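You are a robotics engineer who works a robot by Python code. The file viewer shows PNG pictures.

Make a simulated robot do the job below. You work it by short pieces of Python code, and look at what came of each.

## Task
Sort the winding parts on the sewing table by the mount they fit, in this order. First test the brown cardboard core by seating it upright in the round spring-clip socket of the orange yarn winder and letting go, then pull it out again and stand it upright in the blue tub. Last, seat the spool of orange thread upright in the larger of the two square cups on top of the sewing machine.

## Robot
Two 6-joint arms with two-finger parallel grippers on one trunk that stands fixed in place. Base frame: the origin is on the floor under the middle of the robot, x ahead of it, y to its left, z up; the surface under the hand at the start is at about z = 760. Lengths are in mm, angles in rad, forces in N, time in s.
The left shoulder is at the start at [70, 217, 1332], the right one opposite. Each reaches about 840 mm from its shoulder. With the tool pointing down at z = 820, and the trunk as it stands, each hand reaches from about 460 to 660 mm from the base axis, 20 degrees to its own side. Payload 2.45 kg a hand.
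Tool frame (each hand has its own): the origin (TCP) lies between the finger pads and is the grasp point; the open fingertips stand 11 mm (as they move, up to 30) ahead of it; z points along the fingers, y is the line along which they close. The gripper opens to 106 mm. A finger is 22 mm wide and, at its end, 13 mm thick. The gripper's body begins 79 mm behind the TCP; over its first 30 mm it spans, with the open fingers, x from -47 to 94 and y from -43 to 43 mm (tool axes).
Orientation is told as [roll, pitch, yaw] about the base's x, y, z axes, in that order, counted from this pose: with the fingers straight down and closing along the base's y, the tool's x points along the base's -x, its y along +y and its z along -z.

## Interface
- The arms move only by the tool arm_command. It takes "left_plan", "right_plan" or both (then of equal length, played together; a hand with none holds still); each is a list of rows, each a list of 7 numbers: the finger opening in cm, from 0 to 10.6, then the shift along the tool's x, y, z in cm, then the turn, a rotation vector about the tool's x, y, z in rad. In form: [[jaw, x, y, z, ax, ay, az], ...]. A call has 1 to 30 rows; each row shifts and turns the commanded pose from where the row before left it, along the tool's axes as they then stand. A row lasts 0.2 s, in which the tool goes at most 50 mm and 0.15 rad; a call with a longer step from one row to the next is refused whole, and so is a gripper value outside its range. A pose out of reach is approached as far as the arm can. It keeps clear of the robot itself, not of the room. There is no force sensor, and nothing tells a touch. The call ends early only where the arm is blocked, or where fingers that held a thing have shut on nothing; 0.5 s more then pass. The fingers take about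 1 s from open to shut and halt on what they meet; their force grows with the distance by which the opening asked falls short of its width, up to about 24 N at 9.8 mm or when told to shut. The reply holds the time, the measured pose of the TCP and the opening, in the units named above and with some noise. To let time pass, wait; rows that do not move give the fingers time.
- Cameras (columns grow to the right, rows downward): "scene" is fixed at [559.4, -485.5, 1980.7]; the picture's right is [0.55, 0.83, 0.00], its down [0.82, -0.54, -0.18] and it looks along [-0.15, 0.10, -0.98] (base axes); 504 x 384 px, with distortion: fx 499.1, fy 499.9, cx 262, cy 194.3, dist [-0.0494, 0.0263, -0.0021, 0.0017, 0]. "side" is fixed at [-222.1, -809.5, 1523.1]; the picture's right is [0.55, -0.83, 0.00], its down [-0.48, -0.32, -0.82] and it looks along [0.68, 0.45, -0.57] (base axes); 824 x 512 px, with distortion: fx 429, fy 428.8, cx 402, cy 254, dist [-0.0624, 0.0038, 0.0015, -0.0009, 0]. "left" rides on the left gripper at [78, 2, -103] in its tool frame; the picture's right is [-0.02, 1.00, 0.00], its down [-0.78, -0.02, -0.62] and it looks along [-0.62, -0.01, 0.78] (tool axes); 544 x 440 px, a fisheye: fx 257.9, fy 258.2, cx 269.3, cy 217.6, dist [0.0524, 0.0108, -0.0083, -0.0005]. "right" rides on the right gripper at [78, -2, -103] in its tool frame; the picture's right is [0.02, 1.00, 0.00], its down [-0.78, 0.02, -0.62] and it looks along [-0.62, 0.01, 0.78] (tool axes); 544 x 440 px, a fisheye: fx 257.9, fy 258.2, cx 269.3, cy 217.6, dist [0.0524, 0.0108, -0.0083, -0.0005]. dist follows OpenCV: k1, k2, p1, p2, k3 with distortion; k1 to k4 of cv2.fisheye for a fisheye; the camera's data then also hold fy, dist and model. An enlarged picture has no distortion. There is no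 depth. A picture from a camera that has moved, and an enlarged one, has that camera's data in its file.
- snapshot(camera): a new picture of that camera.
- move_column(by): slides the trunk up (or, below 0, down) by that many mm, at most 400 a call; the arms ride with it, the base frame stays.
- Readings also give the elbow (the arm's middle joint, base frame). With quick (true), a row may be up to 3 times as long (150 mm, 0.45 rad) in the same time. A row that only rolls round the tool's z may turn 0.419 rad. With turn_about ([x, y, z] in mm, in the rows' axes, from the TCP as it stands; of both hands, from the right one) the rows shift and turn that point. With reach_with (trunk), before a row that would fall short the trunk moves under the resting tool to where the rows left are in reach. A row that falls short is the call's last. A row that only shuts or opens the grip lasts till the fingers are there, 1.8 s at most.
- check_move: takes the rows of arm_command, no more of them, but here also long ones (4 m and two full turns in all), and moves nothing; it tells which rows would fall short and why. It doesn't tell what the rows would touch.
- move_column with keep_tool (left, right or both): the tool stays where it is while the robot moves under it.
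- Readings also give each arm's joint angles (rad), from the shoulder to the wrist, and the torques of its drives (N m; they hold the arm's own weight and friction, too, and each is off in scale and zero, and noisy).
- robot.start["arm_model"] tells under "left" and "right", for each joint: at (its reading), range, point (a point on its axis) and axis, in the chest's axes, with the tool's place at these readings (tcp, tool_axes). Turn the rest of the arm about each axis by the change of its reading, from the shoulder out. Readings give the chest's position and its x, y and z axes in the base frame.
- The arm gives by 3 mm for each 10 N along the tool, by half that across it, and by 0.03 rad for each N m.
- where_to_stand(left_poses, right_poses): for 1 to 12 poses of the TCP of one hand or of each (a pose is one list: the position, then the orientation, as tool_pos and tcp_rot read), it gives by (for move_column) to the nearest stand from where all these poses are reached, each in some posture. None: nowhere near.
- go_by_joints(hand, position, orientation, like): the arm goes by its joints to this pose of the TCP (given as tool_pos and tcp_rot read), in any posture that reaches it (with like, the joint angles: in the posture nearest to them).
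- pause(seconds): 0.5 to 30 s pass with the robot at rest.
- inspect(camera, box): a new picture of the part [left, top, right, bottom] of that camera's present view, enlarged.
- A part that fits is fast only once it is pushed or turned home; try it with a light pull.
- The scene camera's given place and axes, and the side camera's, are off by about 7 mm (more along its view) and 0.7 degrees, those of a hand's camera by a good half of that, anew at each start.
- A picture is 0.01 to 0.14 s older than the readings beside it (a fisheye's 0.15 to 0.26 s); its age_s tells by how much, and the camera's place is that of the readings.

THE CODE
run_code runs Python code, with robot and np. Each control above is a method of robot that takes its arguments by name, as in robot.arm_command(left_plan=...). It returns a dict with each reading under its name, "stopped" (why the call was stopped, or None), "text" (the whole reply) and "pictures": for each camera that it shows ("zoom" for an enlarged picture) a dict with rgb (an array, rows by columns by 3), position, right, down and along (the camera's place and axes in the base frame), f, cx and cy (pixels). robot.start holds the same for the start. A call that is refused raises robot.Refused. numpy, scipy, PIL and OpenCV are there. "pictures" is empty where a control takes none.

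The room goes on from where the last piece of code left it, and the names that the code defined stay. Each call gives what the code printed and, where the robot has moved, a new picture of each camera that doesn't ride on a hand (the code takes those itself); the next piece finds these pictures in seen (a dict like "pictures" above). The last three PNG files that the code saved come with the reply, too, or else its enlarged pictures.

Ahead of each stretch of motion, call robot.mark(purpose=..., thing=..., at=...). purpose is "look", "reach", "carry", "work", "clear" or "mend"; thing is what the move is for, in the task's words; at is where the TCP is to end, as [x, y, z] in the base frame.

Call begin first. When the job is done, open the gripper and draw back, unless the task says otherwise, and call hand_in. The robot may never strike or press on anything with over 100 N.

Request:
begin()

```text
The code runs in /workdir/runs/start0.
t: 0.0
left_tool_pos: [628.7, -23.3, 1234.5]
left_tcp_rot: [0.0, 0.003, 0.0]
left_opening: 105.7
left_joint angles: [1.494, -0.41, 0.0, 0.51, -0.031, -2.011, 0.398]
left_joint torques: [17.99, -0.4, 0.87, 6.92, -0.06, -0.17, -0.05]
left_elbow: [342.1, 97.2, 1341.1]
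right_tool_pos: [359.9, -472.6, 1331.2]
right_tcp_rot: [0.0, 0.002, -0.001]
right_opening: 105.9
right_joint angles: [0.443, 1.857, 0.0, 1.768, 1.937, -1.95, 0.202]
right_joint torques: [6.02, 13.66, -0.39, -2.66, 0.01, 0.03, -0.04]
right_elbow: [61.7, -502.4, 1419.8]
trunk travel left (down, up): [-805.0, 135.0]
chest position: [3.2, -2.9, 1331.6]
chest axes: [[1.0, 0.0, -0.003], [0.0, 1.0, 0.002], [0.003, -0.002, 1.0]]
at 0 s; pictures: scene, side
```

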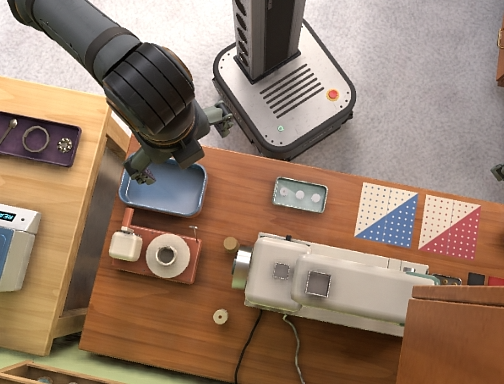

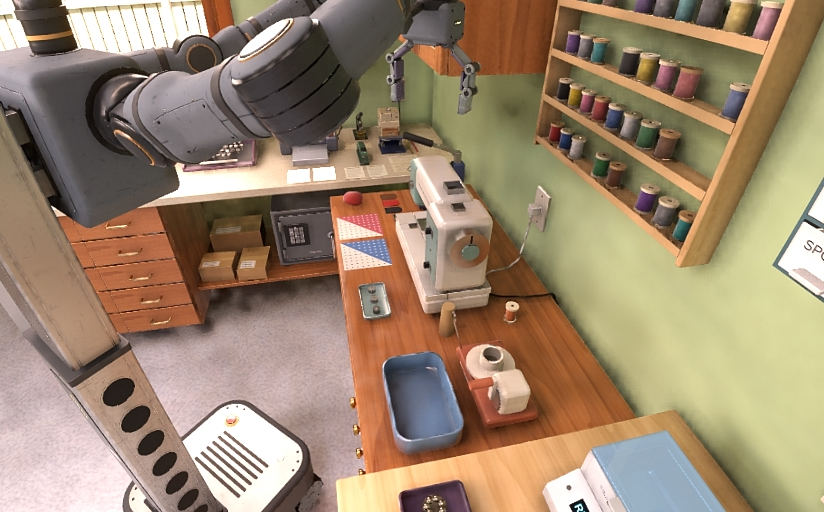

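```python
import json
from PIL import Image
print({k:(v if k not in('pictures','text') else None) for k,v in robot.start.items()})
for k,v in robot.start['pictures'].items(): print(k,{a:b for a,b in v.items() if a!='rgb'})
z1=robot.inspect(camera='scene',box=[100,190,260,340])
z2=robot.inspect(camera='side',box=[420,280,560,430])
z3=robot.inspect(camera='scene',box=[245,225,365,325])
for z in (z1,z2,z3):
    print(z['text']); print({a:(b if a!='rgb' else b.shape) for a,b in z['pictures']['zoom'].items()})
```

```text
{'stopped': None, 'text': None, 't': 0.0, 'left_tool_pos': [628.7, -23.3, 1234.5], 'left_tcp_rot': [0.0, 0.003, 0.0], 'left_opening': 105.7, 'left_joint angles': [1.494, -0.41, 0.0, 0.51, -0.031, -2.011, 0.398], 'left_joint torques': [17.99, -0.4, 0.87, 6.92, -0.06, -0.17, -0.05], 'left_elbow': [342.1, 97.2, 1341.1], 'right_tool_pos': [359.9, -472.6, 1331.2], 'right_tcp_rot': [0.0, 0.002, -0.001], 'right_opening': 105.9, 'right_joint angles': [0.443, 1.857, 0.0, 1.768, 1.937, -1.95, 0.202], 'right_joint torques': [6.02, 13.66, -0.39, -2.66, 0.01, 0.03, -0.04], 'right_elbow': [61.7, -502.4, 1419.8], 'trunk travel left (down, up)': [-805.0, 135.0], 'chest position': [3.2, -2.9, 1331.6], 'chest axes': [[1.0, 0.0, -0.003], [0.0, 1.0, 0.002], [0.003, -0.002, 1.0]], 'pictures': None, 'arm_model': {'left': {'at': [1.49453, -0.41068, 0.0, 0.51051, -0.03054, -2.01079, 0.39724], 'range': [[-1.15192, 2.96706], [-0.40143, 2.56563], [0.0, 0.0], [0.03491, 2.51327], [-2.86234, 2.86234], [-2.00713, 0.95993], [-3.00197, 3.00197]], 'point': [[66.1, 150.4, 0.3], [66.1, 219.4, 0.2], [147.7, 183.8, -5.7], [340.4, 100.6, 10.0], [437.7, 58.9, 27.6], [620.4, -17.2, 121.7], [620.6, -17.5, 66.7]], 'axis': [[0.0, -1.0, 0.002], [0.0732, 0.002, 0.9973], [0.0, 0.0, 0.0], [-0.3982, -0.9168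, 0.0311], [-0.8336, 0.3475, -0.4294], [-0.3863, -0.9224, 0.0035], [-0.0022, 0.0047, 1.0]], 'slides': [False, False, False, False, False, False, False], 'tcp': [620.9, -18.3, -95.3], 'tool_axes': [[-1.0, -0.0007, -0.0022], [-0.0007, 1.0, -0.0047], [0.0022, -0.0047, -1.0]]}, 'right': {'at': [0.44314, 1.8572, 0.0, 1.76715, 1.93662, -1.94901, 0.20211], 'range': [[-1.15192, 2.96706], [-0.40143, 2.56563], [0.0, 0.0], [0.03491, 2.51327], [-2.86234, 2.86234], [-2.00713, 0.95993], [-3.00197, 3.00197]], 'point': [[66.1, -144.9, 0.9], [66.1, -213.9, 1.1], [55.2, -299.5, 24.0], [56.5, -499.2, 90.3], [151.9, -507.7, 138.7], [351.1, -466.5, 220.5], [351.3, -466.7, 165.5]], 'axis': [[0.0, -1.0, 0.002], [-0.9021, -0.0009, -0.4315], [0.0, 0.0, 0.0], [-0.4139, 0.2843, 0.8648], [0.9086, 0.1879, 0.373], [0.2008, -0.9796, 0.0044], [0.0049, -0.0035, -1.0]], 'slides': [False, False, False, False, False, False, False], 'tcp': [352.1, -467.2, 3.5], 'tool_axes': [[-1.0, -0.0002, -0.0049], [-0.0002, 1.0, -0.0035], [0.0049, -0.0035, -1.0]]}}}
scene {'position': array([ 559.4, -485.5, 1980.7]), 'right': array([0.5516, 0.8341, 0.    ]), 'down': array([ 0.8207, -0.5427, -0.1787]), 'along': array([-0.1491,  0.0986, -0.9839]), 'f': 499.1, 'cx': 262.0, 'cy': 194.3, 'fy': 499.9, 'dist': array([-0.0494,  0.0263, -0.0021,  0.0017,  0.    ]), 'model': 'radial', 'age_s': 0.049}
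right {'position': array([ 281.4, -473.9, 1434.4]), 'right': array([-2.140e-02,  9.998e-01, -4.000e-04]), 'down': array([0.7844, 0.017 , 0.6199]), 'along': array([ 0.6198,  0.013 , -0.7846]), 'f': 257.9, 'cx': 269.3, 'cy': 217.6, 'fy': 258.2, 'dist': array([ 0.0524,  0.0108, -0.0083, -0.0005]), 'model': 'fisheye', 'age_s': 0.178}
left {'position': array([ 550.5,  -20.9, 1336.4]), 'right': array([ 0.0211,  0.9998, -0.001 ]), 'down': array([ 0.7858, -0.0159,  0.6182]), 'along': array([ 0.6181, -0.0138, -0.786 ]), 'f': 257.9, 'cx': 269.3, 'cy': 217.6, 'fy': 258.2, 'dist': array([ 0.0524,  0.0108, -0.0083, -0.0005]), 'model': 'fisheye', 'age_s': 0.176}
side {'position': array([-222.1, -809.5, 1523.1]), 'right': array([ 0.5536, -0.8328,  0.    ]), 'down': array([-0.4757, -0.3162, -0.8208]), 'along': array([ 0.6835,  0.4544, -0.5713]), 'f': 429.0, 'cx': 402.0, 'cy': 254.0, 'fy': 428.8, 'dist': array([-0.0624,  0.0038,  0.0015, -0.0009,  0.    ]), 'model': 'radial', 'age_s': 0.075}
2.53 times; it has an f, cx and cy of its own
{'position': array([ 559.4, -485.5, 1980.7]), 'right': array([0.5516, 0.8341, 0.    ]), 'down': array([ 0.8207, -0.5427, -0.1787]), 'along': array([-0.1491,  0.0986, -0.9839]), 'f': 1260.4, 'cx': 461.5, 'cy': 10.8, 'age_s': 0.049, 'rgb': (383, 504, 3)}
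3.33 times; it has an f, cx and cy of its own
{'position': array([-222.1, -809.5, 1523.1]), 'right': array([ 0.5536, -0.8328,  0.    ]), 'down': array([-0.4757, -0.3162, -0.8208]), 'along': array([ 0.6835,  0.4544, -0.5713]), 'f': 1430.3, 'cx': 113.1, 'cy': -86.9, 'age_s': 0.075, 'rgb': (511, 824, 3)}
3.80 times; it has an f, cx and cy of its own
{'position': array([ 559.4, -485.5, 1980.7]), 'right': array([0.5516, 0.8341, 0.    ]), 'down': array([ 0.8207, -0.5427, -0.1787]), 'along': array([-0.1491,  0.0986, -0.9839]), 'f': 1898.6, 'cx': 87.6, 'cy': -116.9, 'age_s': 0.049, 'rgb': (383, 504, 3)}
at 0 s; pictures: 002_zoom.png, 003_zoom.png, 004_zoom.png
```

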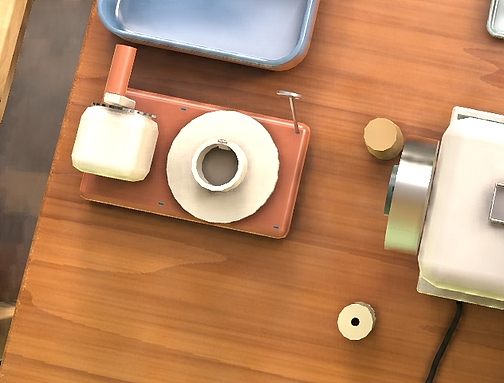

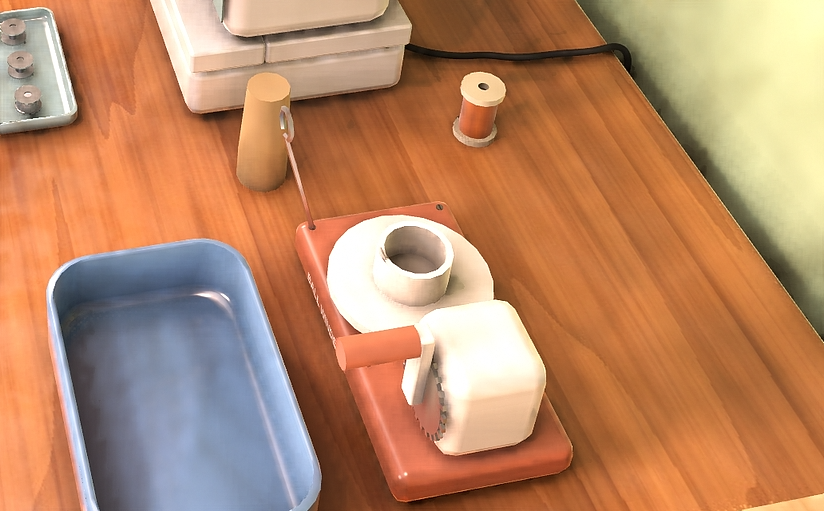

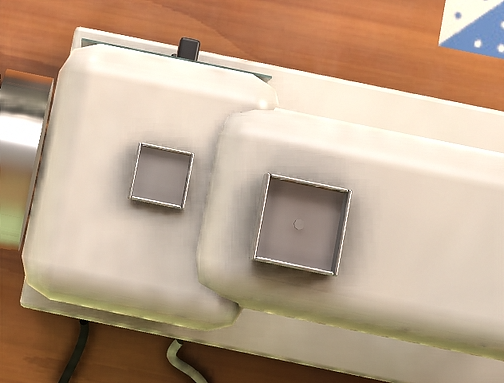

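```python
import cv2
def save(p,name): Image.fromarray(p['rgb'] if isinstance(p,dict) else p).save(name)
def zoom(cam,box):
    return robot.inspect(camera=cam,box=box)['pictures']['zoom']
def snap(cam): return robot.snapshot(camera=cam)['pictures'][cam]
pr=snap('right'); pl=snap('left')
save(pr,'r.png'); save(pl,'l.png')
sd_m=zoom('side',[420,160,500,230]); save(sd_m,'m.png')
```

```text
at 0 s; pictures: r.png, l.png, m.png
```

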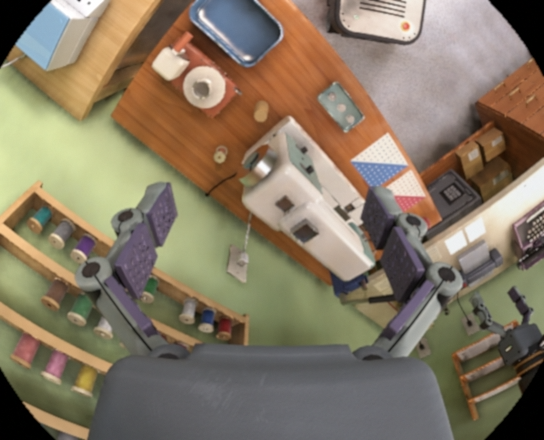

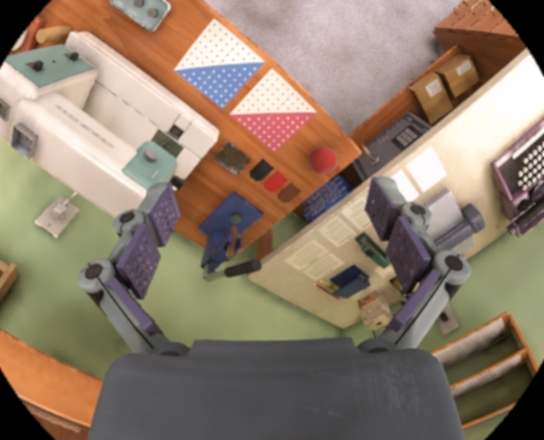

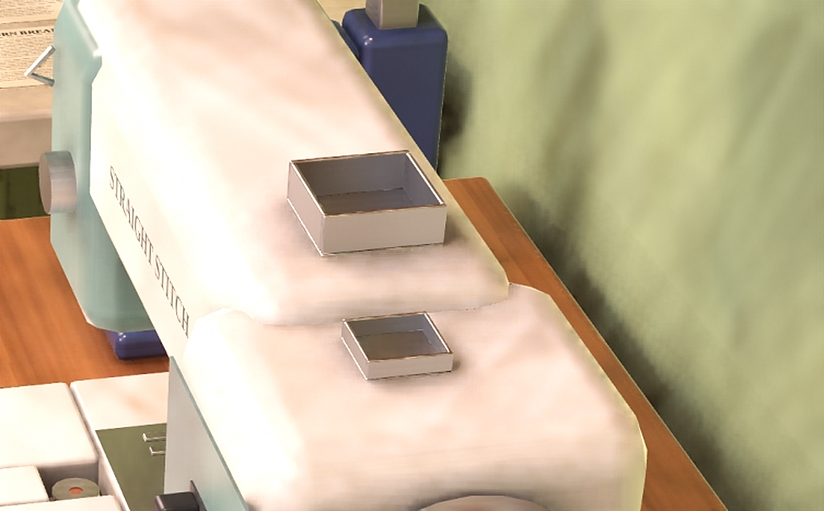

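```python
def ray(p,u,v):
    f=p['f']; fy=p.get('fy',f)
    if p.get('model')=='fisheye':
        K=np.array([[f,0,p['cx']],[0,fy,p['cy']],[0,0,1.]])
        x,y=cv2.fisheye.undistortPoints(np.array([[[u,v]]],float),K,np.array(p['dist'],float))[0,0]
    elif p.get('model')=='radial':
        K=np.array([[f,0,p['cx']],[0,fy,p['cy']],[0,0,1.]])
        x,y=cv2.undistortPoints(np.array([[[u,v]]],float),K,np.array(p['dist'],float))[0,0]
    else:
        x=(u-p['cx'])/f; y=(v-p['cy'])/fy
    d=x*np.array(p['right'])+y*np.array(p['down'])+np.array(p['along'])
    return np.array(p['position'],float), d/np.linalg.norm(d)
def proj(p,P):
    P=np.atleast_2d(np.array(P,float))-p['position']
    c=np.stack([P@p['right'],P@p['down'],P@p['along']],1)
    f=p['f']; fy=p.get('fy',f)
    K=np.array([[f,0,p['cx']],[0,fy,p['cy']],[0,0,1.]])
    if p.get('model')=='fisheye':
        return cv2.fisheye.projectPoints(c[None],np.zeros(3),np.zeros(3),K,np.array(p['dist'],float))[0][0]
    d=np.array(p['dist'],float) if p.get('model')=='radial' else np.zeros(5)
    return cv2.projectPoints(c,np.zeros(3),np.zeros(3),K,d)[0][:,0]
def tri(*rs):
    A=np.zeros((3,3));b=np.zeros(3)
    for o,d in rs:
        M=np.eye(3)-np.outer(d,d);A+=M;b+=M@o
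    P=np.linalg.solve(A,b)
    return P.round(1),[round(float(np.linalg.norm(np.cross(P-o,d))),1) for o,d in rs]
def onz(r,z):
    o,d=r; return (o+d*(z-o[2])/d[2]).round(1)
sc_a=zoom('scene',[135,215,215,285]); save(sc_a,'a.png')
sd_a=zoom('side',[425,290,530,380]); save(sd_a,'b.png')
sc_b=zoom('scene',[180,225,270,335]); save(sc_b,'c.png')
```

```text
at 0 s; pictures: a.png, b.png, c.png
```

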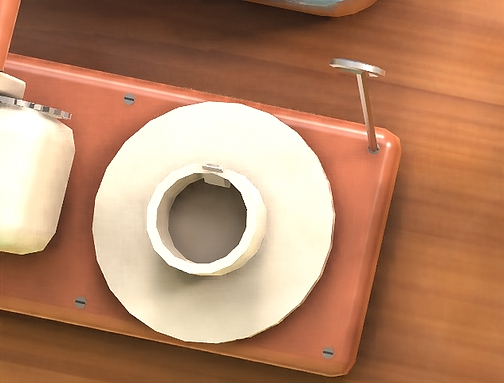

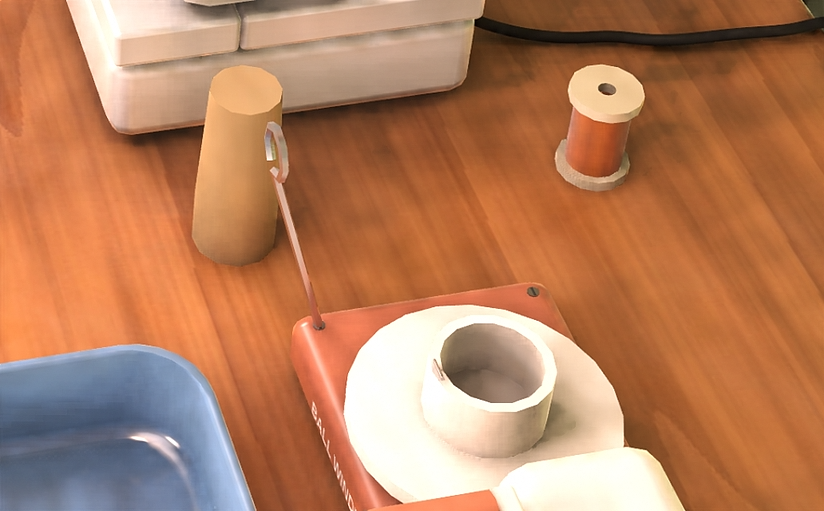

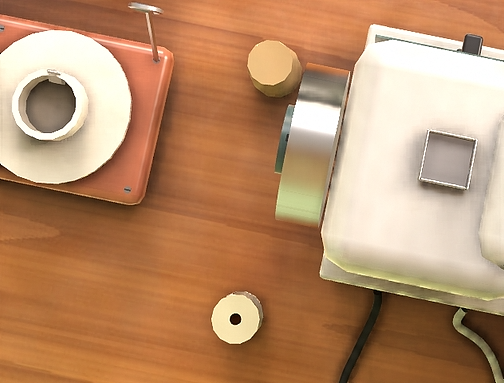

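```python
Z1,Z2,Z3=[z['pictures']['zoom'] for z in (z1,z2,z3)]
print('core top',tri(ray(sc_b,270.5,62.5),ray(sd_a,246,90)))
print('spool top',tri(ray(sc_b,235.5,318.5),ray(sd_a,607,89)))
print('socket top',tri(ray(sc_a,202,220.5),ray(sd_a,494,363)))
print('screw',tri(ray(sc_a,328,353),ray(sd_a,533,291)))
print('guide foot',tri(ray(sc_a,373,149),ray(sd_a,319,326)))
print('guide ring',tri(ray(sc_a,357,68),ray(sd_a,277,152)))
sc=[(270,173),(351,190),(336,276),(252,259)]
sd=[(324,215),(290,161),(409,151),(447,206)]
for a,b in zip(sc,sd): print('big cup',tri(ray(Z3,*a),ray(sd_m,*b)))
sc=[(140,143),(194,153),(183,210),(129,199)]
sd=[(367,362),(342,320),(427,312),(453,354)]
for a,b in zip(sc,sd): print('small cup',tri(ray(Z3,*a),ray(sd_m,*b)))
rz1=zoom('right',[170,50,290,180]); save(rz1,'a.png')
rz2=zoom('right',[230,130,340,260]); save(rz2,'b.png')
lz=zoom('left',[0,0,130,170]); save(lz,'c.png')
```

```text
core top (array([ 443.9, -493.9,  871.6]), [0.4, 0.4])
spool top (array([ 566.9, -603.5,  835. ]), [0.5, 0.5])
socket top (array([ 384.9, -630.7,  849.9]), [0.5, 0.5])
screw (array([ 457. , -619.7,  817.9]), [0.4, 0.4])
guide foot (array([ 394.2, -557.6,  817.1]), [0.8, 0.8])
guide ring (array([ 377.4, -540.1,  913.6]), [0.5, 0.5])
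big cup (array([ 585.5, -400.4, 1080.3]), [0.3, 0.3])
big cup (array([ 612.8, -373.1, 1081.3]), [0.0, 0.0])
big cup (array([ 641.4, -401.8, 1081.2]), [0.4, 0.4])
big cup (array([ 613.6, -429.9, 1080.1]), [0.4, 0.4])
small cup (array([ 539.7, -442.2, 1060.7]), [0.1, 0.1])
small cup (array([ 558. , -423.4, 1061.5]), [0.0, 0.0])
small cup (array([ 577.5, -443. , 1061.5]), [0.2, 0.2])
small cup (array([ 559. , -461.6, 1060.6]), [0.1, 0.1])
at 0 s; pictures: a.png, b.png, c.png
```

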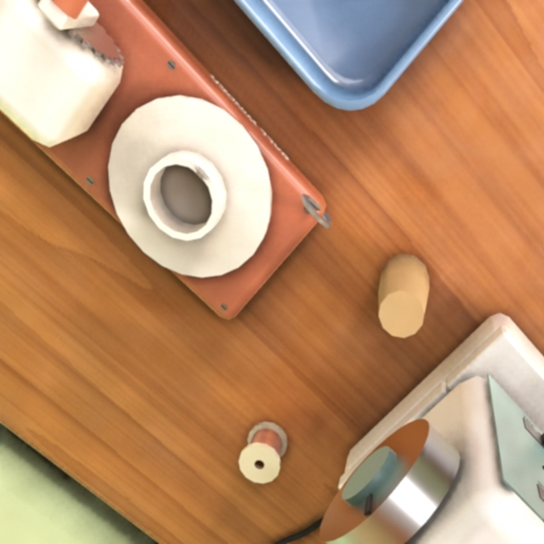

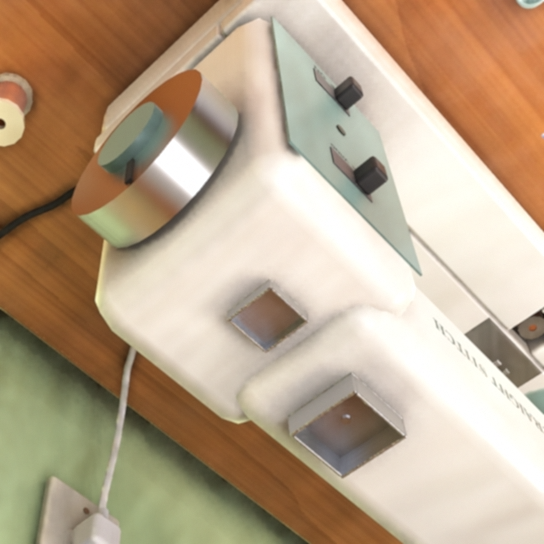

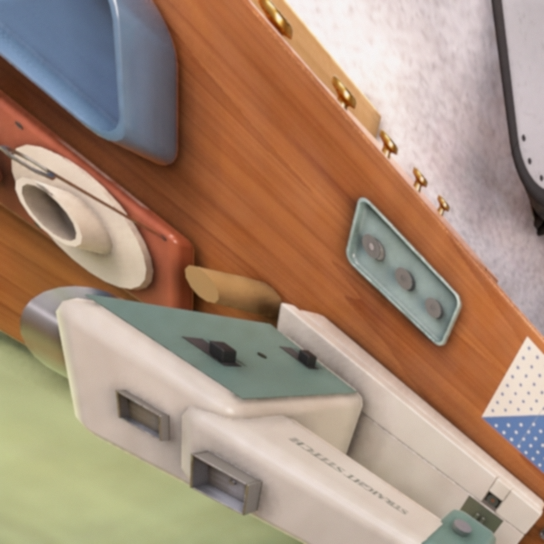

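```python
pts={'core':[443.9,-493.9,871.6],'spool':[566.9,-603.5,835],'sock':[384.9,-630.7,849.9],'screw':[457,-619.7,817.9],
'B0':[585.5,-400.4,1080.3],'B1':[612.8,-373.1,1081.3],'B2':[641.4,-401.8,1081.2],'B3':[613.6,-429.9,1080.1],
'S0':[539.7,-442.2,1060.7],'S1':[558,-423.4,1061.5],'S2':[577.5,-443,1061.5],'S3':[559,-461.6,1060.6]}
for k,P in pts.items(): print(k,proj(rz1,P).round(),proj(rz2,P).round(),proj(lz,P).round())
rz3=zoom('right',[265,185,330,250]); save(rz3,'a.png')
lz2=zoom('left',[0,85,60,165]); save(lz2,'b.png')
sc_c=zoom('scene',[265,250,345,305]); save(sc_c,'c.png')
for k,P in pts.items(): print(k,proj(rz3,P).round(),proj(lz2,P).round())
```

```text
core [[394. 316.]] [[160. -52.]] [[166. 268.]]
spool [[249. 470.]] [[-12. 130.]] [[205. 405.]]
sock [[167. 198.]] [[-110. -192.]] [[  6. 192.]]
screw [[212. 309.]] [[-56. -61.]] [[131. 300.]]
B0 [[556. 709.]] [[352. 414.]] [[136. 447.]]
B1 [[599. 748.]] [[404. 461.]] [[198. 482.]]
B2 [[543. 783.]] [[337. 503.]] [[196. 515.]]
B3 [[497. 746.]] [[283. 458.]] [[137. 484.]]
S0 [[482. 617.]] [[264. 305.]] [[ 54. 377.]]
S1 [[515. 646.]] [[303. 340.]] [[103. 405.]]
S2 [[476. 674.]] [[258. 373.]] [[106. 434.]]
S3 [[443. 646.]] [[219. 339.]] [[ 60. 408.]]
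core [[ -42. -557.]] [[ 141. -202.]]
spool [[-381. -198.]] [[246. 165.]]
sock [[-574. -833.]] [[-288. -406.]]
screw [[-468. -576.]] [[  47. -117.]]
B0 [[337. 361.]] [[ 61. 278.]]
B1 [[439. 452.]] [[226. 371.]]
B2 [[306. 535.]] [[221. 458.]]
B3 [[200. 447.]] [[ 63. 376.]]
S0 [[163. 145.]] [[-158.   90.]]
S1 [[240. 215.]] [[-28. 166.]]
S2 [[150. 280.]] [[-19. 242.]]
S3 [[ 73. 213.]] [[-142.  173.]]
at 0 s; pictures: a.png, b.png, c.png
```

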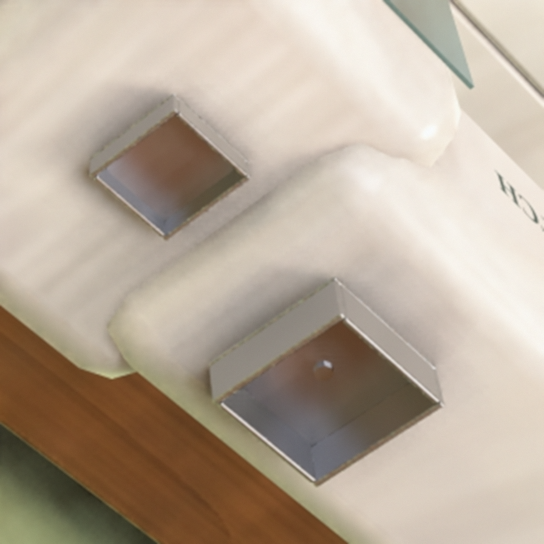

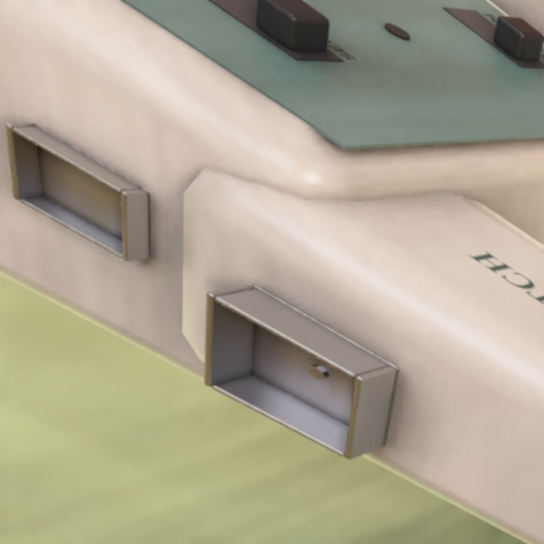

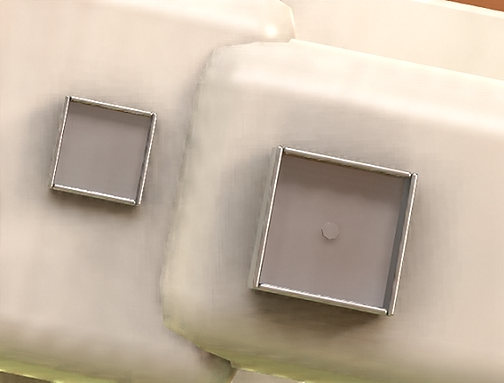

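```python
sd_g=zoom('side',[370,20,500,125]); save(sd_g,'a.png')
sc_g=zoom('scene',[115,90,245,195]); save(sc_g,'b.png')
print(proj(sd_g,[[628.7,-23.3,1234.5],[628.7,-23.3-53,1223.5],[628.7,-23.3+53,1223.5]]))
print(proj(sc_g,[[359.9,-472.6,1331.2],[359.9,-472.6-53,1320.2],[359.9,-472.6+53,1320.2]]))
rz_g=zoom('right',[100,140,450,340]); save(rz_g,'c.png')
print(proj(rz_g,[[359.9,-472.6,1331.2],[359.9-11,-472.6-53,1320.2],[359.9+11,-472.6-53,1320.2],[359.9-11,-472.6+53,1320.2],[359.9+11,-472.6+53,1320.2]]))
```

```text
[[ -77.14515192  363.39149136]
 [  -1.7228501   398.32535429]
 [-145.69378232  369.93151946]]
[[283.06385424 231.99194444]
 [166.6672378  315.67216294]
 [406.16248518 164.64121043]]
[[259.1567335  227.88713117]
 [129.03032654 187.60656912]
 [140.34580482 230.52112715]
 [389.12015215 192.48746507]
 [376.00093314 234.53982806]]
at 0 s; pictures: a.png, b.png, c.png
```

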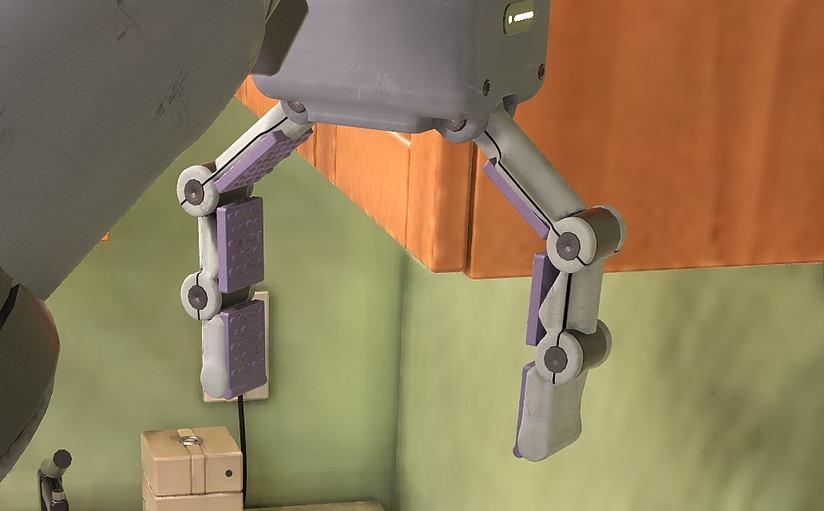

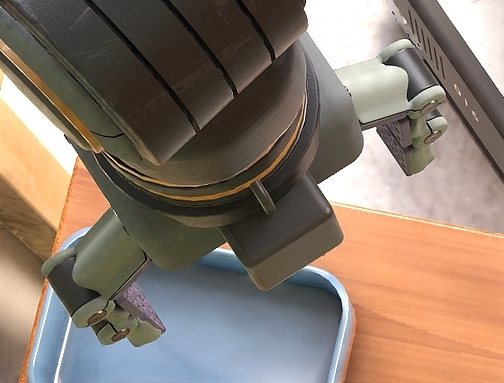

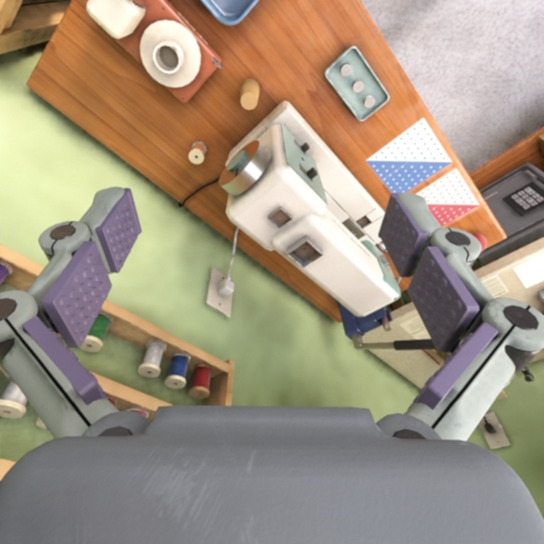

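```python
from scipy.optimize import least_squares
from scipy.spatial.transform import Rotation as Rot
CAMS=['scene','side','right','left']
def corr(p,c):
    # c: 6 vector in the camera's frame (mm, rad)
    R=np.stack([p['right'],p['down'],p['along']],1)
    U,_,Vt=np.linalg.svd(R); R=U@Vt
    R2=R@Rot.from_rotvec(c[3:]).as_matrix()
    q=dict(p); q['position']=p['position']+R@c[:3]; q['right'],q['down'],q['along']=R2.T
    return q
obs=[] # name, cam, pic, uv, sigma(px)
def ob(n,cam,p,u,v,s=1.5): obs.append((n,cam,p,np.array([u,v],float),s))
ob('core','scene',sc_b,270.5,62.5);ob('core','side',sd_a,246,90);ob('core','right',rz1,401,314);ob('core','left',lz,201,284)
ob('spool','scene',sc_b,235.5,318.5);ob('spool','side',sd_a,607,89);ob('spool','right',rz1,259.5,464.5)
ob('sock','scene',sc_a,202,220.5);ob('sock','side',sd_a,494,363);ob('sock','right',rz1,181,198);ob('sock','left',lz,47,210,2)
ob('screw','scene',sc_a,328,353);ob('screw','side',sd_a,533,291);ob('screw','right',rz1,224,307)
ob('screw2','scene',sc_a,129,99);ob('screw2','right',rz1,171,65);ob('screw2','left',lz,19,126)
ob('screw3','scene',sc_a,80,302);ob('screw3','right',rz1,90,181)
for n,a,b,c,d in [('B0',(278,146),(324,215),(343,316),(208,293)),('B1',(418,174),(290,161),(444,404),(359,377)),('B2',(393,316),(409,151),(317,485),(348,458)),('B3',(253,288),(447,206),(216,402),(206,385)),
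 ('S0',(67,96),(367,362),(176,110),(7,126)),('S1',(157,114),(342,320),(250,177),(124,191)),('S2',(139,207),(427,312),(167,239),(125,260)),('S3',(50,189),(453,354),(90,175),(14,197))]:
    ob(n,'scene',sc_c,*a,2);ob(n,'side',sd_m,*b,2);ob(n,'right',rz3,*c,2);ob(n,'left',lz2,*d,2)
T0=np.array([359.9,-472.6,1331.2])
known={'fa':T0+[-11,-53,-11],'fb':T0+[11,-53,-11],'fc':T0+[-11,53,-11],'fd':T0+[11,53,-11]}
ob('fa','side',sd_g,515,457,4);ob('fc','side',sd_g,228,400,4);ob('fd','side',sd_g,267,383,4)
ob('fb','scene',sc_g,165,330,4);ob('fd','scene',sc_g,407,176,4)
ob('fa','right',rz_g,129,188,2);ob('fb','right',rz_g,141,230,2);ob('fc','right',rz_g,392,193,2);ob('fd','right',rz_g,378,235,2)
def BA(verbose=True):
    names=sorted({o[0] for o in obs if o[0] not in known})
    x0=[np.zeros(24)]
    for n in names: x0.append(tri(*[ray(o[2],*o[3]) for o in obs if o[0]==n])[0])
    x0=np.concatenate(x0)
    def res(x,det=False):
        C={c:x[6*i:6*i+6] for i,c in enumerate(CAMS)}
        P={n:x[24+3*i:27+3*i] for i,n in enumerate(names)}; P.update(known)
        r=[]
        for n,cam,p,uv,s in obs: r+=list((proj(corr(p,C[cam]),P[n])[0]-uv)/s)
        if det: return C,P,np.array(r).reshape(-1,2)
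        for c in CAMS:
            k=1 if c in('scene','side') else .55
            r+=list(C[c][:3]/(k*np.array([5,5,8])))+list(C[c][3:]/(k*0.009))
        return np.array(r)
    s=least_squares(res,x0,x_scale=np.r_[np.tile([1,1,1,.002,.002,.002],4),np.ones(len(x0)-24)],loss='soft_l1',f_scale=2)
    C,P,r=res(s.x,True)
    if verbose:
        cov=np.linalg.inv(s.jac.T@s.jac); sd_=np.sqrt(np.diag(cov))
        for c in CAMS: print(c,C[c][:3].round(1),np.degrees(C[c][3:]).round(2))
        for i,n in enumerate(names): print(n,P[n].round(1),sd_[24+3*i:27+3*i].round(1))
        print([(o[0],o[1],rr.round(1).tolist()) for o,rr in zip(obs,r) if np.abs(rr).max()>1.3])
    return C,P
C,P=BA()
```

```text
scene [1.8 1.1 1.9] [-0.26  0.32  0.1 ]
side [ 0.5 -1.6 10.3] [-1.16 -0.05 -0.18]
right [-0.3 -0.   0.5] [ 0.03 -0.07 -0.1 ]
left [-0.3  0.3 -2. ] [-0.16  0.08  0.24]
B0 [ 593.8 -395.7 1053.1] [1.8 1.3 2.3]
B1 [ 622.4 -366.8 1052.6] [1.9 1.4 2.3]
B2 [ 652.  -395.9 1052.2] [2.1 1.4 2.3]
B3 [ 623.2 -424.8 1052.5] [2.  1.3 2.3]
S0 [ 547.1 -438.3 1034.9] [1.7 1.2 2.4]
S1 [ 565.9 -419.1 1034.9] [1.7 1.2 2.4]
S2 [ 585.6 -438.6 1034.9] [1.8 1.3 2.4]
S3 [ 566.5 -457.9 1034.7] [1.8 1.2 2.4]
core [ 450.2 -491.3  843.3] [1.8 1.7 3.8]
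screw [ 463.9 -619.3  789.2] [2.1 2.2 4.4]
screw2 [ 322.7 -633.9  788. ] [2.  2.3 4.9]
screw3 [ 386.3 -696.8  791.1] [2.  2.6 5.9]
sock [ 389.7 -630.4  824.5] [1.9 2.1 4.1]
spool [ 576.2 -602.9  804.5] [2.5 2.2 4.4]
[]
at 0 s; pictures: none, as the robot has not moved
```

```python
from PIL import ImageDraw
def cp(p,cam): return corr(p,C[cam])
def circ(c,r,n=48):
    a=np.linspace(0,2*np.pi,n+1); return np.array(c,float)+np.stack([r*np.cos(a),r*np.sin(a),0*a],1)
def overlay(p,cam,curves,name,k=1,col=(0,255,0),dots=True):
    im=Image.fromarray(p['rgb']); im=im.resize((im.width*k,im.height*k),Image.BICUBIC); d=ImageDraw.Draw(im)
    q=cp(p,cam)
    for cu in curves:
        uv=(proj(q,cu)+.5)*k-.5
        if dots:
            for u,v in uv: d.ellipse([u-.8,v-.8,u+.8,v+.8],fill=col)
        else: d.line([tuple(x) for x in uv],fill=col)
    im.save(name); return im
sd_core=zoom('side',[425,292,485,345]); sd_sp=zoom('side',[485,290,540,335]); sd_so=zoom('side',[460,335,525,385])
cx,cy,_=P['core']; overlay(sd_core,'side',[circ(P['core'],14.5),circ([cx,cy,758],18.5)],'a.png')
cx,cy,_=P['spool']; overlay(sd_sp,'side',[circ(P['spool'],17),circ([cx,cy,758],17)],'b.png')
cx,cy,_=P['sock']; overlay(sd_so,'side',[circ(P['sock'],19.5),circ(P['sock'],24),circ([cx,cy,796],24)],'c.png')
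```

```text
at 0 s; pictures: a.png, b.png, c.png
```

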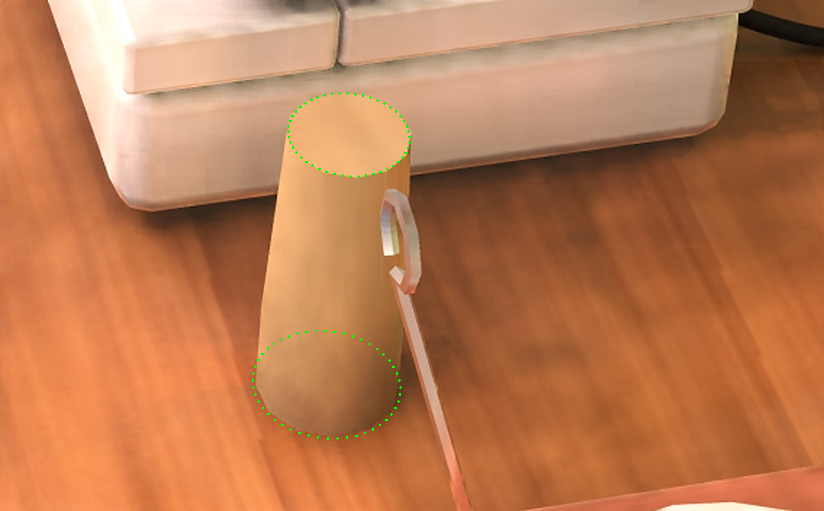

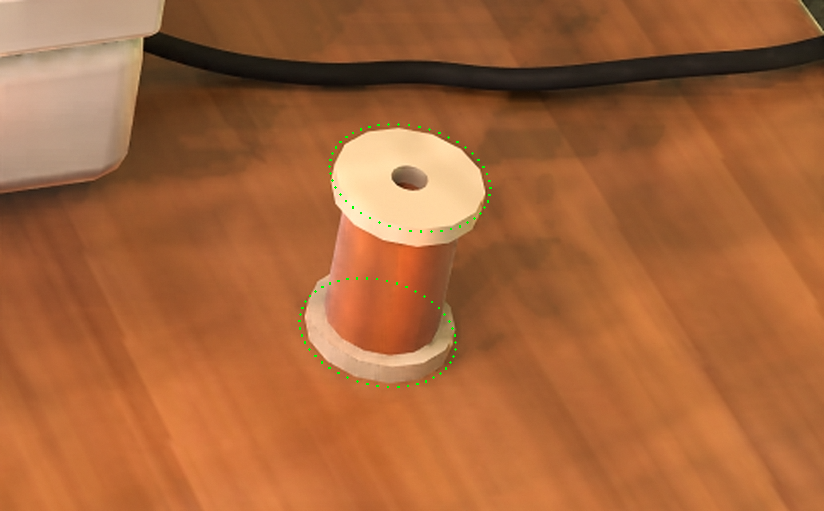

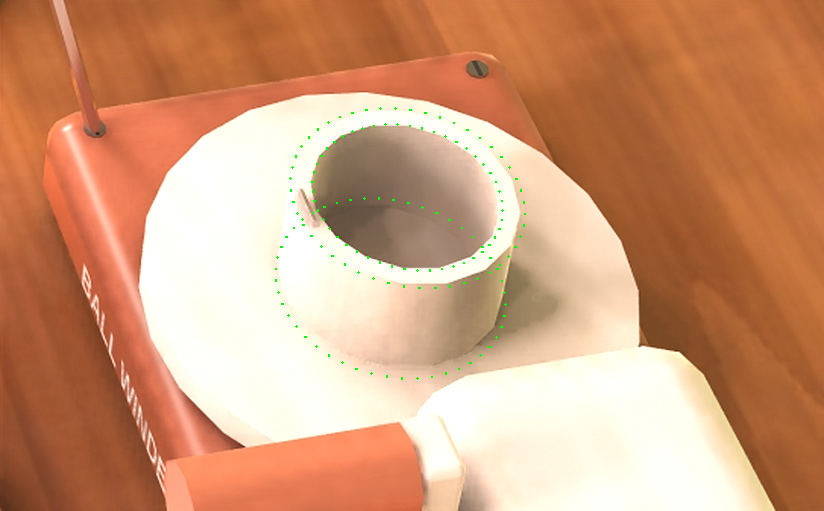

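```python
sd_h=zoom('side',[400,200,530,330]); save(sd_h,'a.png')
sd_t=zoom('side',[370,335,545,460]); save(sd_t,'b.png')
rz_t=zoom('right',[145,0,300,130]); save(rz_t,'c.png')
```

```text
at 0 s; pictures: a.png, b.png, c.png
```

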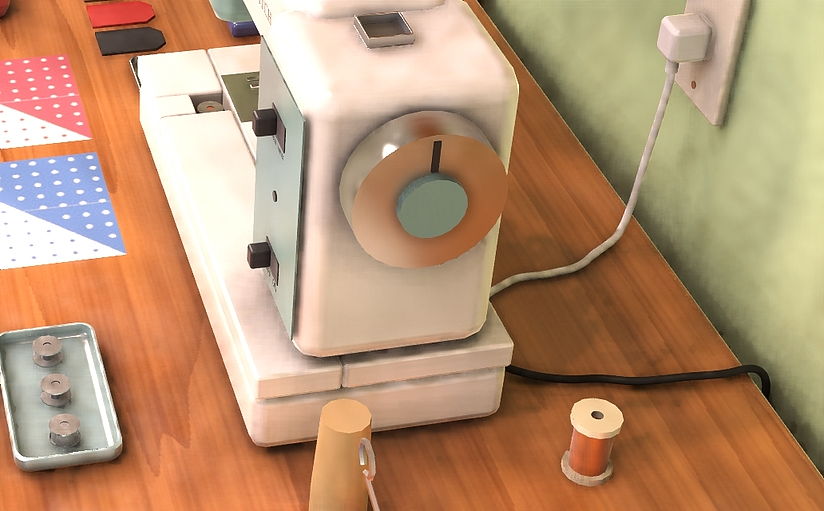

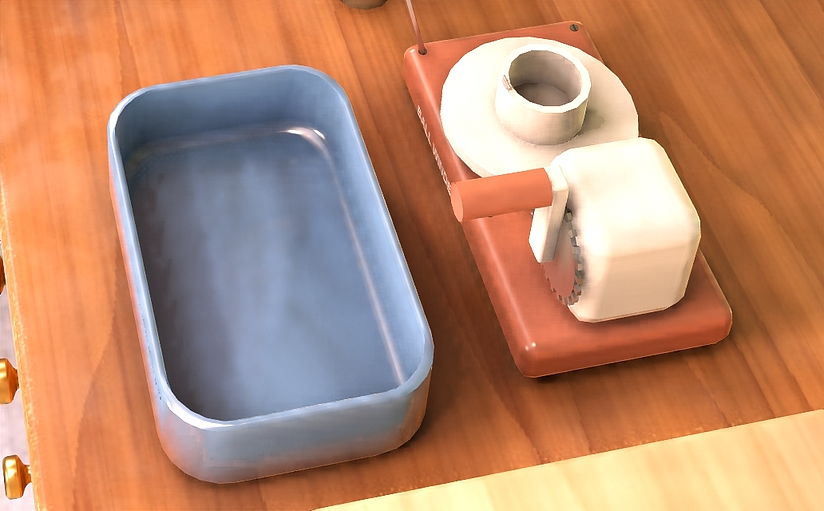

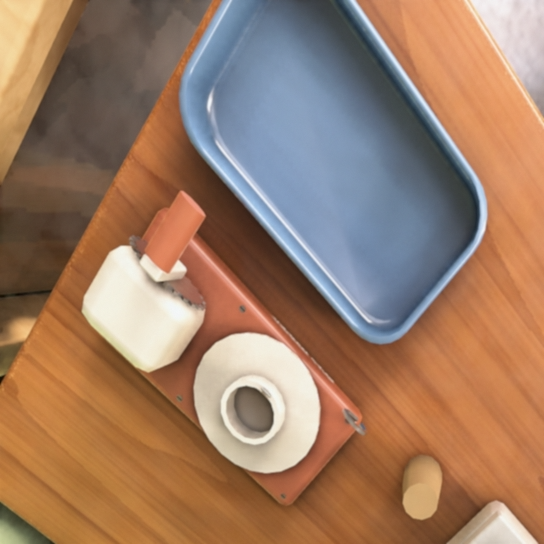

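```python
S0=robot.start['pictures']
def R_(cam,p,u,v): return ray(cp(p,cam),u,v)
s2=2**-.5
def uw(Pt): Pt=np.array(Pt,float); return np.array([(Pt[0]+Pt[1])*s2,(Pt[0]-Pt[1])*s2,Pt[2]]).round(1)
def xy(u,w,z): return np.array([(u+w)*s2,(u-w)*s2,z])
def T(n,*rs):
    p,e=tri(*rs); print(n,p,'uw',uw(p),e); return p
for n in('core','sock','spool'): print(n,uw(P[n]))
T('hub',R_('side',sd_h,436,208),R_('right',rz2,127,134))
T('wheel mark top',R_('side',sd_h,437,141),R_('right',rz2,128,185))
T('base corner',R_('side',sd_h,258,381),R_('scene',sc_b,371,25),R_('left',lz,283,305))
print('base back corner',uw(onz(R_('scene',sc_b,320,278),815)))
T('guide ring',R_('scene',sc_a,357,68),R_('side',sd_a,277,152),R_('right',rz1,317,211))
T('guide foot',R_('scene',sc_a,373,149),R_('side',sd_a,319,326))
T('crank tip',R_('scene',Z1,127,47),R_('side',sd_t,456,202),R_('right',rz_t,193,204))
T('housing top',R_('scene',Z1,110,145),R_('side',sd_t,620,175),R_('right',rz_t,132,315))
for z in (800,810,820):
    print(z,[uw(onz(R_('side',sd_t,*a),z))[:2].tolist() for a in[(215,74),(125,260),(395,230),(320,407)]],[uw(onz(R_('scene',S0['scene'],*a),z))[:2].tolist() for a in[(206,190),(160,211),(120,180)]],[uw(onz(R_('right',rz_t,*a),z))[:2].tolist() for a in[(445,290),(420,95),(270,245),(200,42)]])
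print('table back',uw(onz(R_('side',sd_h,700,275),759)),'front',uw(onz(R_('side',sd_t,20,300),759)))
T('cabinet',R_('side',sd_g,433,272),R_('scene',S0['scene'],411,299))
T('cabinet door',R_('side',sd_g,433,272),R_('scene',S0['scene'],413,286))
sc_cab=zoom('scene',[380,255,504,384]); save(sc_cab,'a.png')
sd_cab=zoom('side',[380,0,824,280]); save(sd_cab,'b.png')
# finger geometry
for n,a in [('far pivot',(294,108)),('far knuckle',(194,191)),('far distal',(197,297)),('near pivot',(456,124)),('near knuckle',(567,246)),('near distal',(555,358))]:
    o,d=R_('side',sd_g,*a); t=(359.9-12-o[0])/d[0]; print(n,(o+t*d-T0).round(1))
```

```text
core [-29.1 665.7 843.3]
sock [-170.2  721.3  824.5]
spool [-18.9 833.8 804.5]
hub [ 504.4 -508.7  968.3] uw [ -3.  716.4 968.3] [0.8, 0.8]
wheel mark top [ 508.5 -504.5 1010.2] uw [   2.8  716.3 1010.2] [0.8, 0.8]
base corner [ 465.6 -421.7  824.5] uw [ 31.  627.4 824.5] [0.4, 0.9, 0.6]
base back corner [ 30.8 796.2 815. ]
guide ring [ 382.5 -538.   888.5] uw [-110.   650.9  888.5] [0.1, 0.1, 0.2]
guide foot [ 400.  -556.   788.3] uw [-110.3  676.   788.3] [0.2, 0.2]
crank tip [ 262.7 -636.9  866.3] uw [-264.6  636.1  866.3] [0.1, 0.3, 0.4]
housing top [ 325.3 -694.3  858.6] uw [-260.9  721.   858.6] [2.4, 2.2, 1.8]
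800 [[-113.3, 555.8], [-219.4, 488.1], [-228.4, 622.8], [-312.4, 562.0]] [[-115.0, 549.8], [-212.0, 621.4], [-324.7, 567.2]] [[-118.2, 552.0], [-206.0, 491.4], [-227.3, 627.1], [-321.4, 576.9]]
810 [[-121.8, 553.8], [-226.4, 487.2], [-235.3, 619.9], [-318.1, 560.0]] [[-113.6, 551.4], [-209.7, 622.4], [-321.5, 568.7]] [[-118.4, 551.8], [-204.8, 492.1], [-225.8, 625.6], [-318.4, 576.2]]
820 [[-130.2, 551.9], [-233.3, 486.2], [-242.0, 617.1], [-323.8, 558.0]] [[-112.1, 553.0], [-207.5, 623.4], [-318.3, 570.1]] [[-118.7, 551.5], [-203.8, 492.7], [-224.4, 624.2], [-315.5, 575.6]]
table back [152.3 994.6 759. ] front [-203.6  436.1  759. ]
cabinet [ 692.2 -315.  1279.7] uw [ 266.7  712.2 1279.7] [8.7, 8.7]
cabinet door [ 682.7 -310.5 1282.2] uw [ 263.2  702.3 1282.2] [0.1, 0.1]
far pivot [-12.   28.6  79.6]
far knuckle [-12.   66.2  52.2]
far distal [-12.   65.6  20. ]
near pivot [-12.  -27.4  80.5]
near knuckle [-12.  -66.2  52.1]
near distal [-12.  -65.5  20.5]
at 0 s; pictures: a.png, b.png
```

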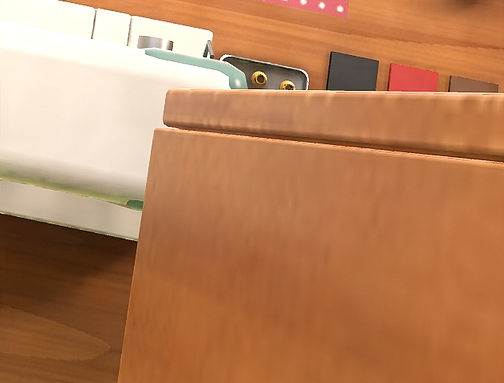

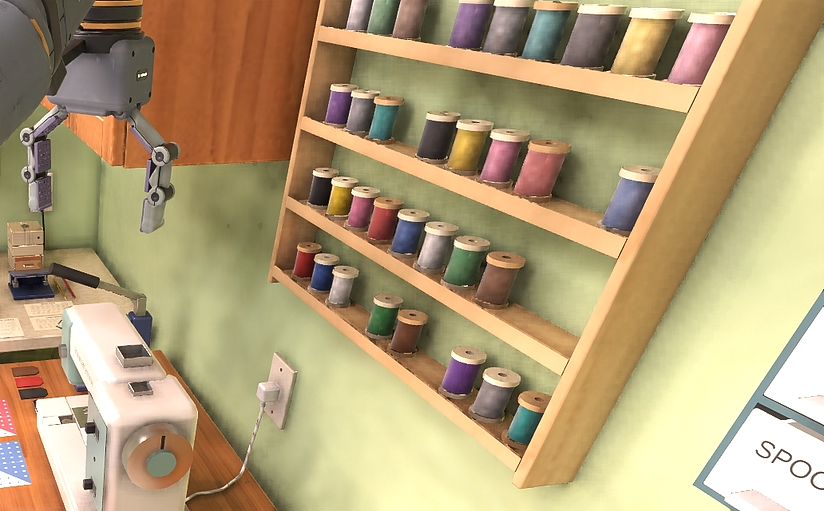

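```python
AM=robot.start['arm_model']['right']
def FK(q,chest):
    R=np.eye(3);t=np.zeros(3);pts=[]
    for i in range(7):
        p=np.array(AM['point'][i]);a=np.array(AM['axis'][i])
        pts.append(R@p+t)
        if np.linalg.norm(a)>0:
            Ri=Rot.from_rotvec(a/np.linalg.norm(a)*(q[i]-AM['at'][i])).as_matrix()
            t=R@(p-Ri@p)+t;R=R@Ri
    CA=np.array(robot.start['chest axes']).T
    tcp=R@np.array(AM['tcp'])+t
    return CA@tcp+chest, CA@R@np.array(AM['tool_axes']).T, np.array(pts)@CA.T+chest
idx=[0,1,3,4,5,6]
def IK(p,R,q0,chest):
    def f(x):
        q=np.zeros(7);q[idx]=x
        a,b,_=FK(q,chest); return np.r_[a-p,200*Rot.from_matrix(b@R.T).as_rotvec()]
    lo=np.array(AM['range'])[idx,0];hi=np.array(AM['range'])[idx,1]
    s=least_squares(f,np.clip(np.array(q0)[idx],lo+1e-3,hi-1e-3),bounds=(lo,hi))
    q=np.zeros(7);q[idx]=s.x; return q,np.linalg.norm(s.fun)
R0=np.diag([-1.,1,-1])
def Rrpy(r): return Rot.from_euler('xyz',r).as_matrix()@R0
def rpy(R): return Rot.from_matrix(R@R0.T).as_euler('xyz')
def Rt(tilt,az): return Rrpy([0,-np.radians(tilt),np.radians(az)])
def tcp_for(g,R,off=15): return np.array(g,float)-off*R[:,2]
ch0=np.array(robot.start['chest position'])
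print(FK(robot.start['right_joint angles'],ch0)[0], Rt(30,-45)[:,2])
poses={'precore':(xy(-29,620,900),Rt(30,-45)),'core':(xy(-29,666,824),Rt(30,-45)),'over':(xy(-170,721,960),Rt(30,-45)),'sock':(xy(-170,721,864),Rt(30,-45)),'tub':(xy(-200,556,828),Rt(30,-45)),
'spool':(xy(-19,834,802),Rt(25,0)),'spool10':(xy(-19,834,802),Rt(25,10)),'spoolup':(xy(-40,834,1110),Rt(25,0)),'cupup':(xy(160,720,1120),Rt(25,-20)),'cup':(xy(160,720,1078),Rt(25,-20)),'cup0':(xy(160,720,1078),Rt(25,0))}
for dz in (0,-100,-150,-200):
    q=robot.start['right_joint angles'];print(dz)
    for n,(g,R) in poses.items():
        q,e=IK(tcp_for(g,R),R,q,ch0+[0,0,dz]); print('  ',n,q.round(2),round(e,1),'elbow uw',uw(FK(q,ch0+[0,0,dz])[2][3]))
```

```text
[ 355.06162885 -469.86405798 1332.94111778] [ 0.35355339 -0.35355339 -0.8660254 ]
0
   precore [-0.4   0.98  0.    1.99  0.38 -1.23  1.26] 0.0 elbow uw [-305.8  350.1 1167.8]
   core [-0.2   0.67  0.    1.62  0.24 -1.08  0.96] 0.0 elbow uw [-246.6  321.5 1097.6]
   over [-0.55  1.57  0.    1.58  1.02 -0.86  1.15] 47.4 elbow uw [-296.9  430.6 1316.5]
   sock [-0.64  1.36  0.    1.53  0.76 -0.61  1.2 ] 0.0 elbow uw [-319.8  398.3 1264. ]
   tub [-1.15  1.44  0.    1.91 -0.03 -0.77  2.17] 24.9 elbow uw [-330.1  393.6 1288.7]
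   spool [-1.15  2.14  0.    1.36  0.11  0.08  2.03] 129.2 elbow uw [-170.5  491.5 1369.8]
   spool10 [-1.15  2.13  0.    1.35  0.22  0.13  1.75] 132.4 elbow uw [-173.4  491.  1368.7]
   spoolup [-0.74  2.14  0.    1.08 -0.49  0.78  2.54] 0.0 elbow uw [-190.2  471.3 1430.8]
   cupup [-0.77  2.57  0.    1.4  -0.22  0.54  3.  ] 55.9 elbow uw [ -80.7  455.1 1490.1]
   cup [-0.85  2.57  0.    1.43 -0.19  0.41  3.  ] 50.3 elbow uw [ -72.2  463.6 1474. ]
   cup0 [-0.79  2.57  0.    1.52 -0.44  0.38  3.  ] 6.2 elbow uw [ -79.   456.8 1487.2]
-100
   precore [-0.44  1.57  0.    2.15  0.76 -1.23  1.63] 16.4 elbow uw [-295.8  431.7 1219.4]
   core [-0.28  1.03  0.    1.89  0.5  -1.23  1.17] 0.0 elbow uw [-294.9  372.8 1077. ]
   over [-0.2   1.57  0.    1.55  1.18 -1.29  0.91] 74.1 elbow uw [-294.2  433.3 1226.3]
   sock [-0.54  1.57  0.    1.58  1.03 -0.88  1.14] 49.0 elbow uw [-296.7  430.8 1216.9]
   tub [-1.09  1.57  0.    2.14  0.11 -1.25  2.19] 89.2 elbow uw [-305.   422.5 1205.8]
   spool [-1.15  2.21  0.    1.22  0.05  0.25  2.16] 54.8 elbow uw [-151.   494.3 1276.8]
   spool10 [-1.15  2.19  0.    1.19  0.13  0.31  1.91] 60.0 elbow uw [-155.1  493.9 1275.4]
   spoolup [-0.52  2.16  0.    1.06 -0.62  0.96  2.64] 4.2 elbow uw [-201.9  453.4 1361.9]
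   cupup [-0.59  2.57  0.    1.34 -0.28  0.78  3.  ] 64.0 elbow uw [-103.9  431.9 1423.7]
   cup [-0.66  2.57  0.    1.36 -0.26  0.69  3.  ] 61.3 elbow uw [ -93.8  442.  1410.6]
   cup0 [-0.58  2.57  0.    1.5  -0.45  0.62  3.  ] 9.1 elbow uw [-104.7  431.1 1424.7]
-150
   precore [-0.28  1.57  0.    2.18  0.88 -1.39  1.55] 27.2 elbow uw [-294.6  432.9 1174. ]
   core [-0.4   1.42  0.    1.99  0.73 -1.13  1.42] 0.0 elbow uw [-305.2  417.6 1129.8]
   over [-0.02  1.57  0.    1.53  1.22 -1.46  0.82] 77.8 elbow uw [-293.8  433.7 1181.5]
   sock [-0.36  1.57  0.    1.57  1.13 -1.1   1.01] 65.2 elbow uw [-295.1  432.4 1171.7]
   tub [-0.94  1.57  0.    2.25  0.27 -1.48  2.06] 114.6 elbow uw [-302.3  425.2 1158.2]
   spool [-1.14  2.27  0.    1.15  2.86 -0.34 -0.61] 33.2 elbow uw [-133.   495.1 1236.2]
   spool10 [-1.1   2.24  0.    1.17  2.86 -0.38 -0.8 ] 44.7 elbow uw [-142.1  493.4 1239.6]
   spoolup [-0.52  2.24  0.    0.94  2.61 -1.1  -0.54] 0.0 elbow uw [-186.9  450.5 1327.1]
   cupup [-0.35  2.57  0.    1.58  2.46 -0.71  0.39] 33.8 elbow uw [-138.5  397.3 1406.2]
   cup [-0.42  2.57  0.    1.6   2.41 -0.64  0.44] 28.0 elbow uw [-127.2  408.6 1397.4]
   cup0 [-0.47  2.57  0.    1.51  2.65 -0.69 -0.08] 10.8 elbow uw [-120.6  415.2 1391.5]
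-200
   precore [-0.1   1.57  0.    2.19  1.   -1.54  1.47] 32.9 elbow uw [-293.9  433.6 1129.1]
   core [-0.33  1.57  0.    2.02  0.88 -1.2   1.45] 12.3 elbow uw [-294.9  432.6 1122.4]
   over [ 0.15  1.57  0.    1.52  1.24 -1.61  0.74] 75.6 elbow uw [-294.   433.4 1136.5]
   sock [-0.18  1.57  0.    1.55  1.19 -1.3   0.9 ] 74.6 elbow uw [-294.1  433.4 1126.7]
   tub [-0.72  1.57  0.    2.32  0.49 -1.68  1.92] 135.1 elbow uw [-299.   428.5 1112.5]
   spool [-1.02  2.22  0.    1.13  2.86 -0.48 -0.67] 16.5 elbow uw [-151.5  489.4 1201.5]
   spool10 [-0.99  2.2   0.    1.14  2.86 -0.51 -0.86] 27.8 elbow uw [-160.2  487.4 1203.1]
   spoolup [-0.54  2.31  0.    0.81  2.68 -1.23 -0.57] 0.0 elbow uw [-170.4  448.4 1288.7]
   cupup [-0.28  2.57  0.    1.53  2.52 -0.79  0.32] 43.1 elbow uw [-150.7  385.1 1364.2]
   cup [-0.34  2.57  0.    1.57  2.47 -0.72  0.38] 35.1 elbow uw [-140.5  395.3 1357.7]
   cup0 [-0.39  2.57  0.    1.47  2.68 -0.78 -0.11] 18.2 elbow uw [-133.   402.8 1352.2]
at 0 s; pictures: none, as the robot has not moved
```

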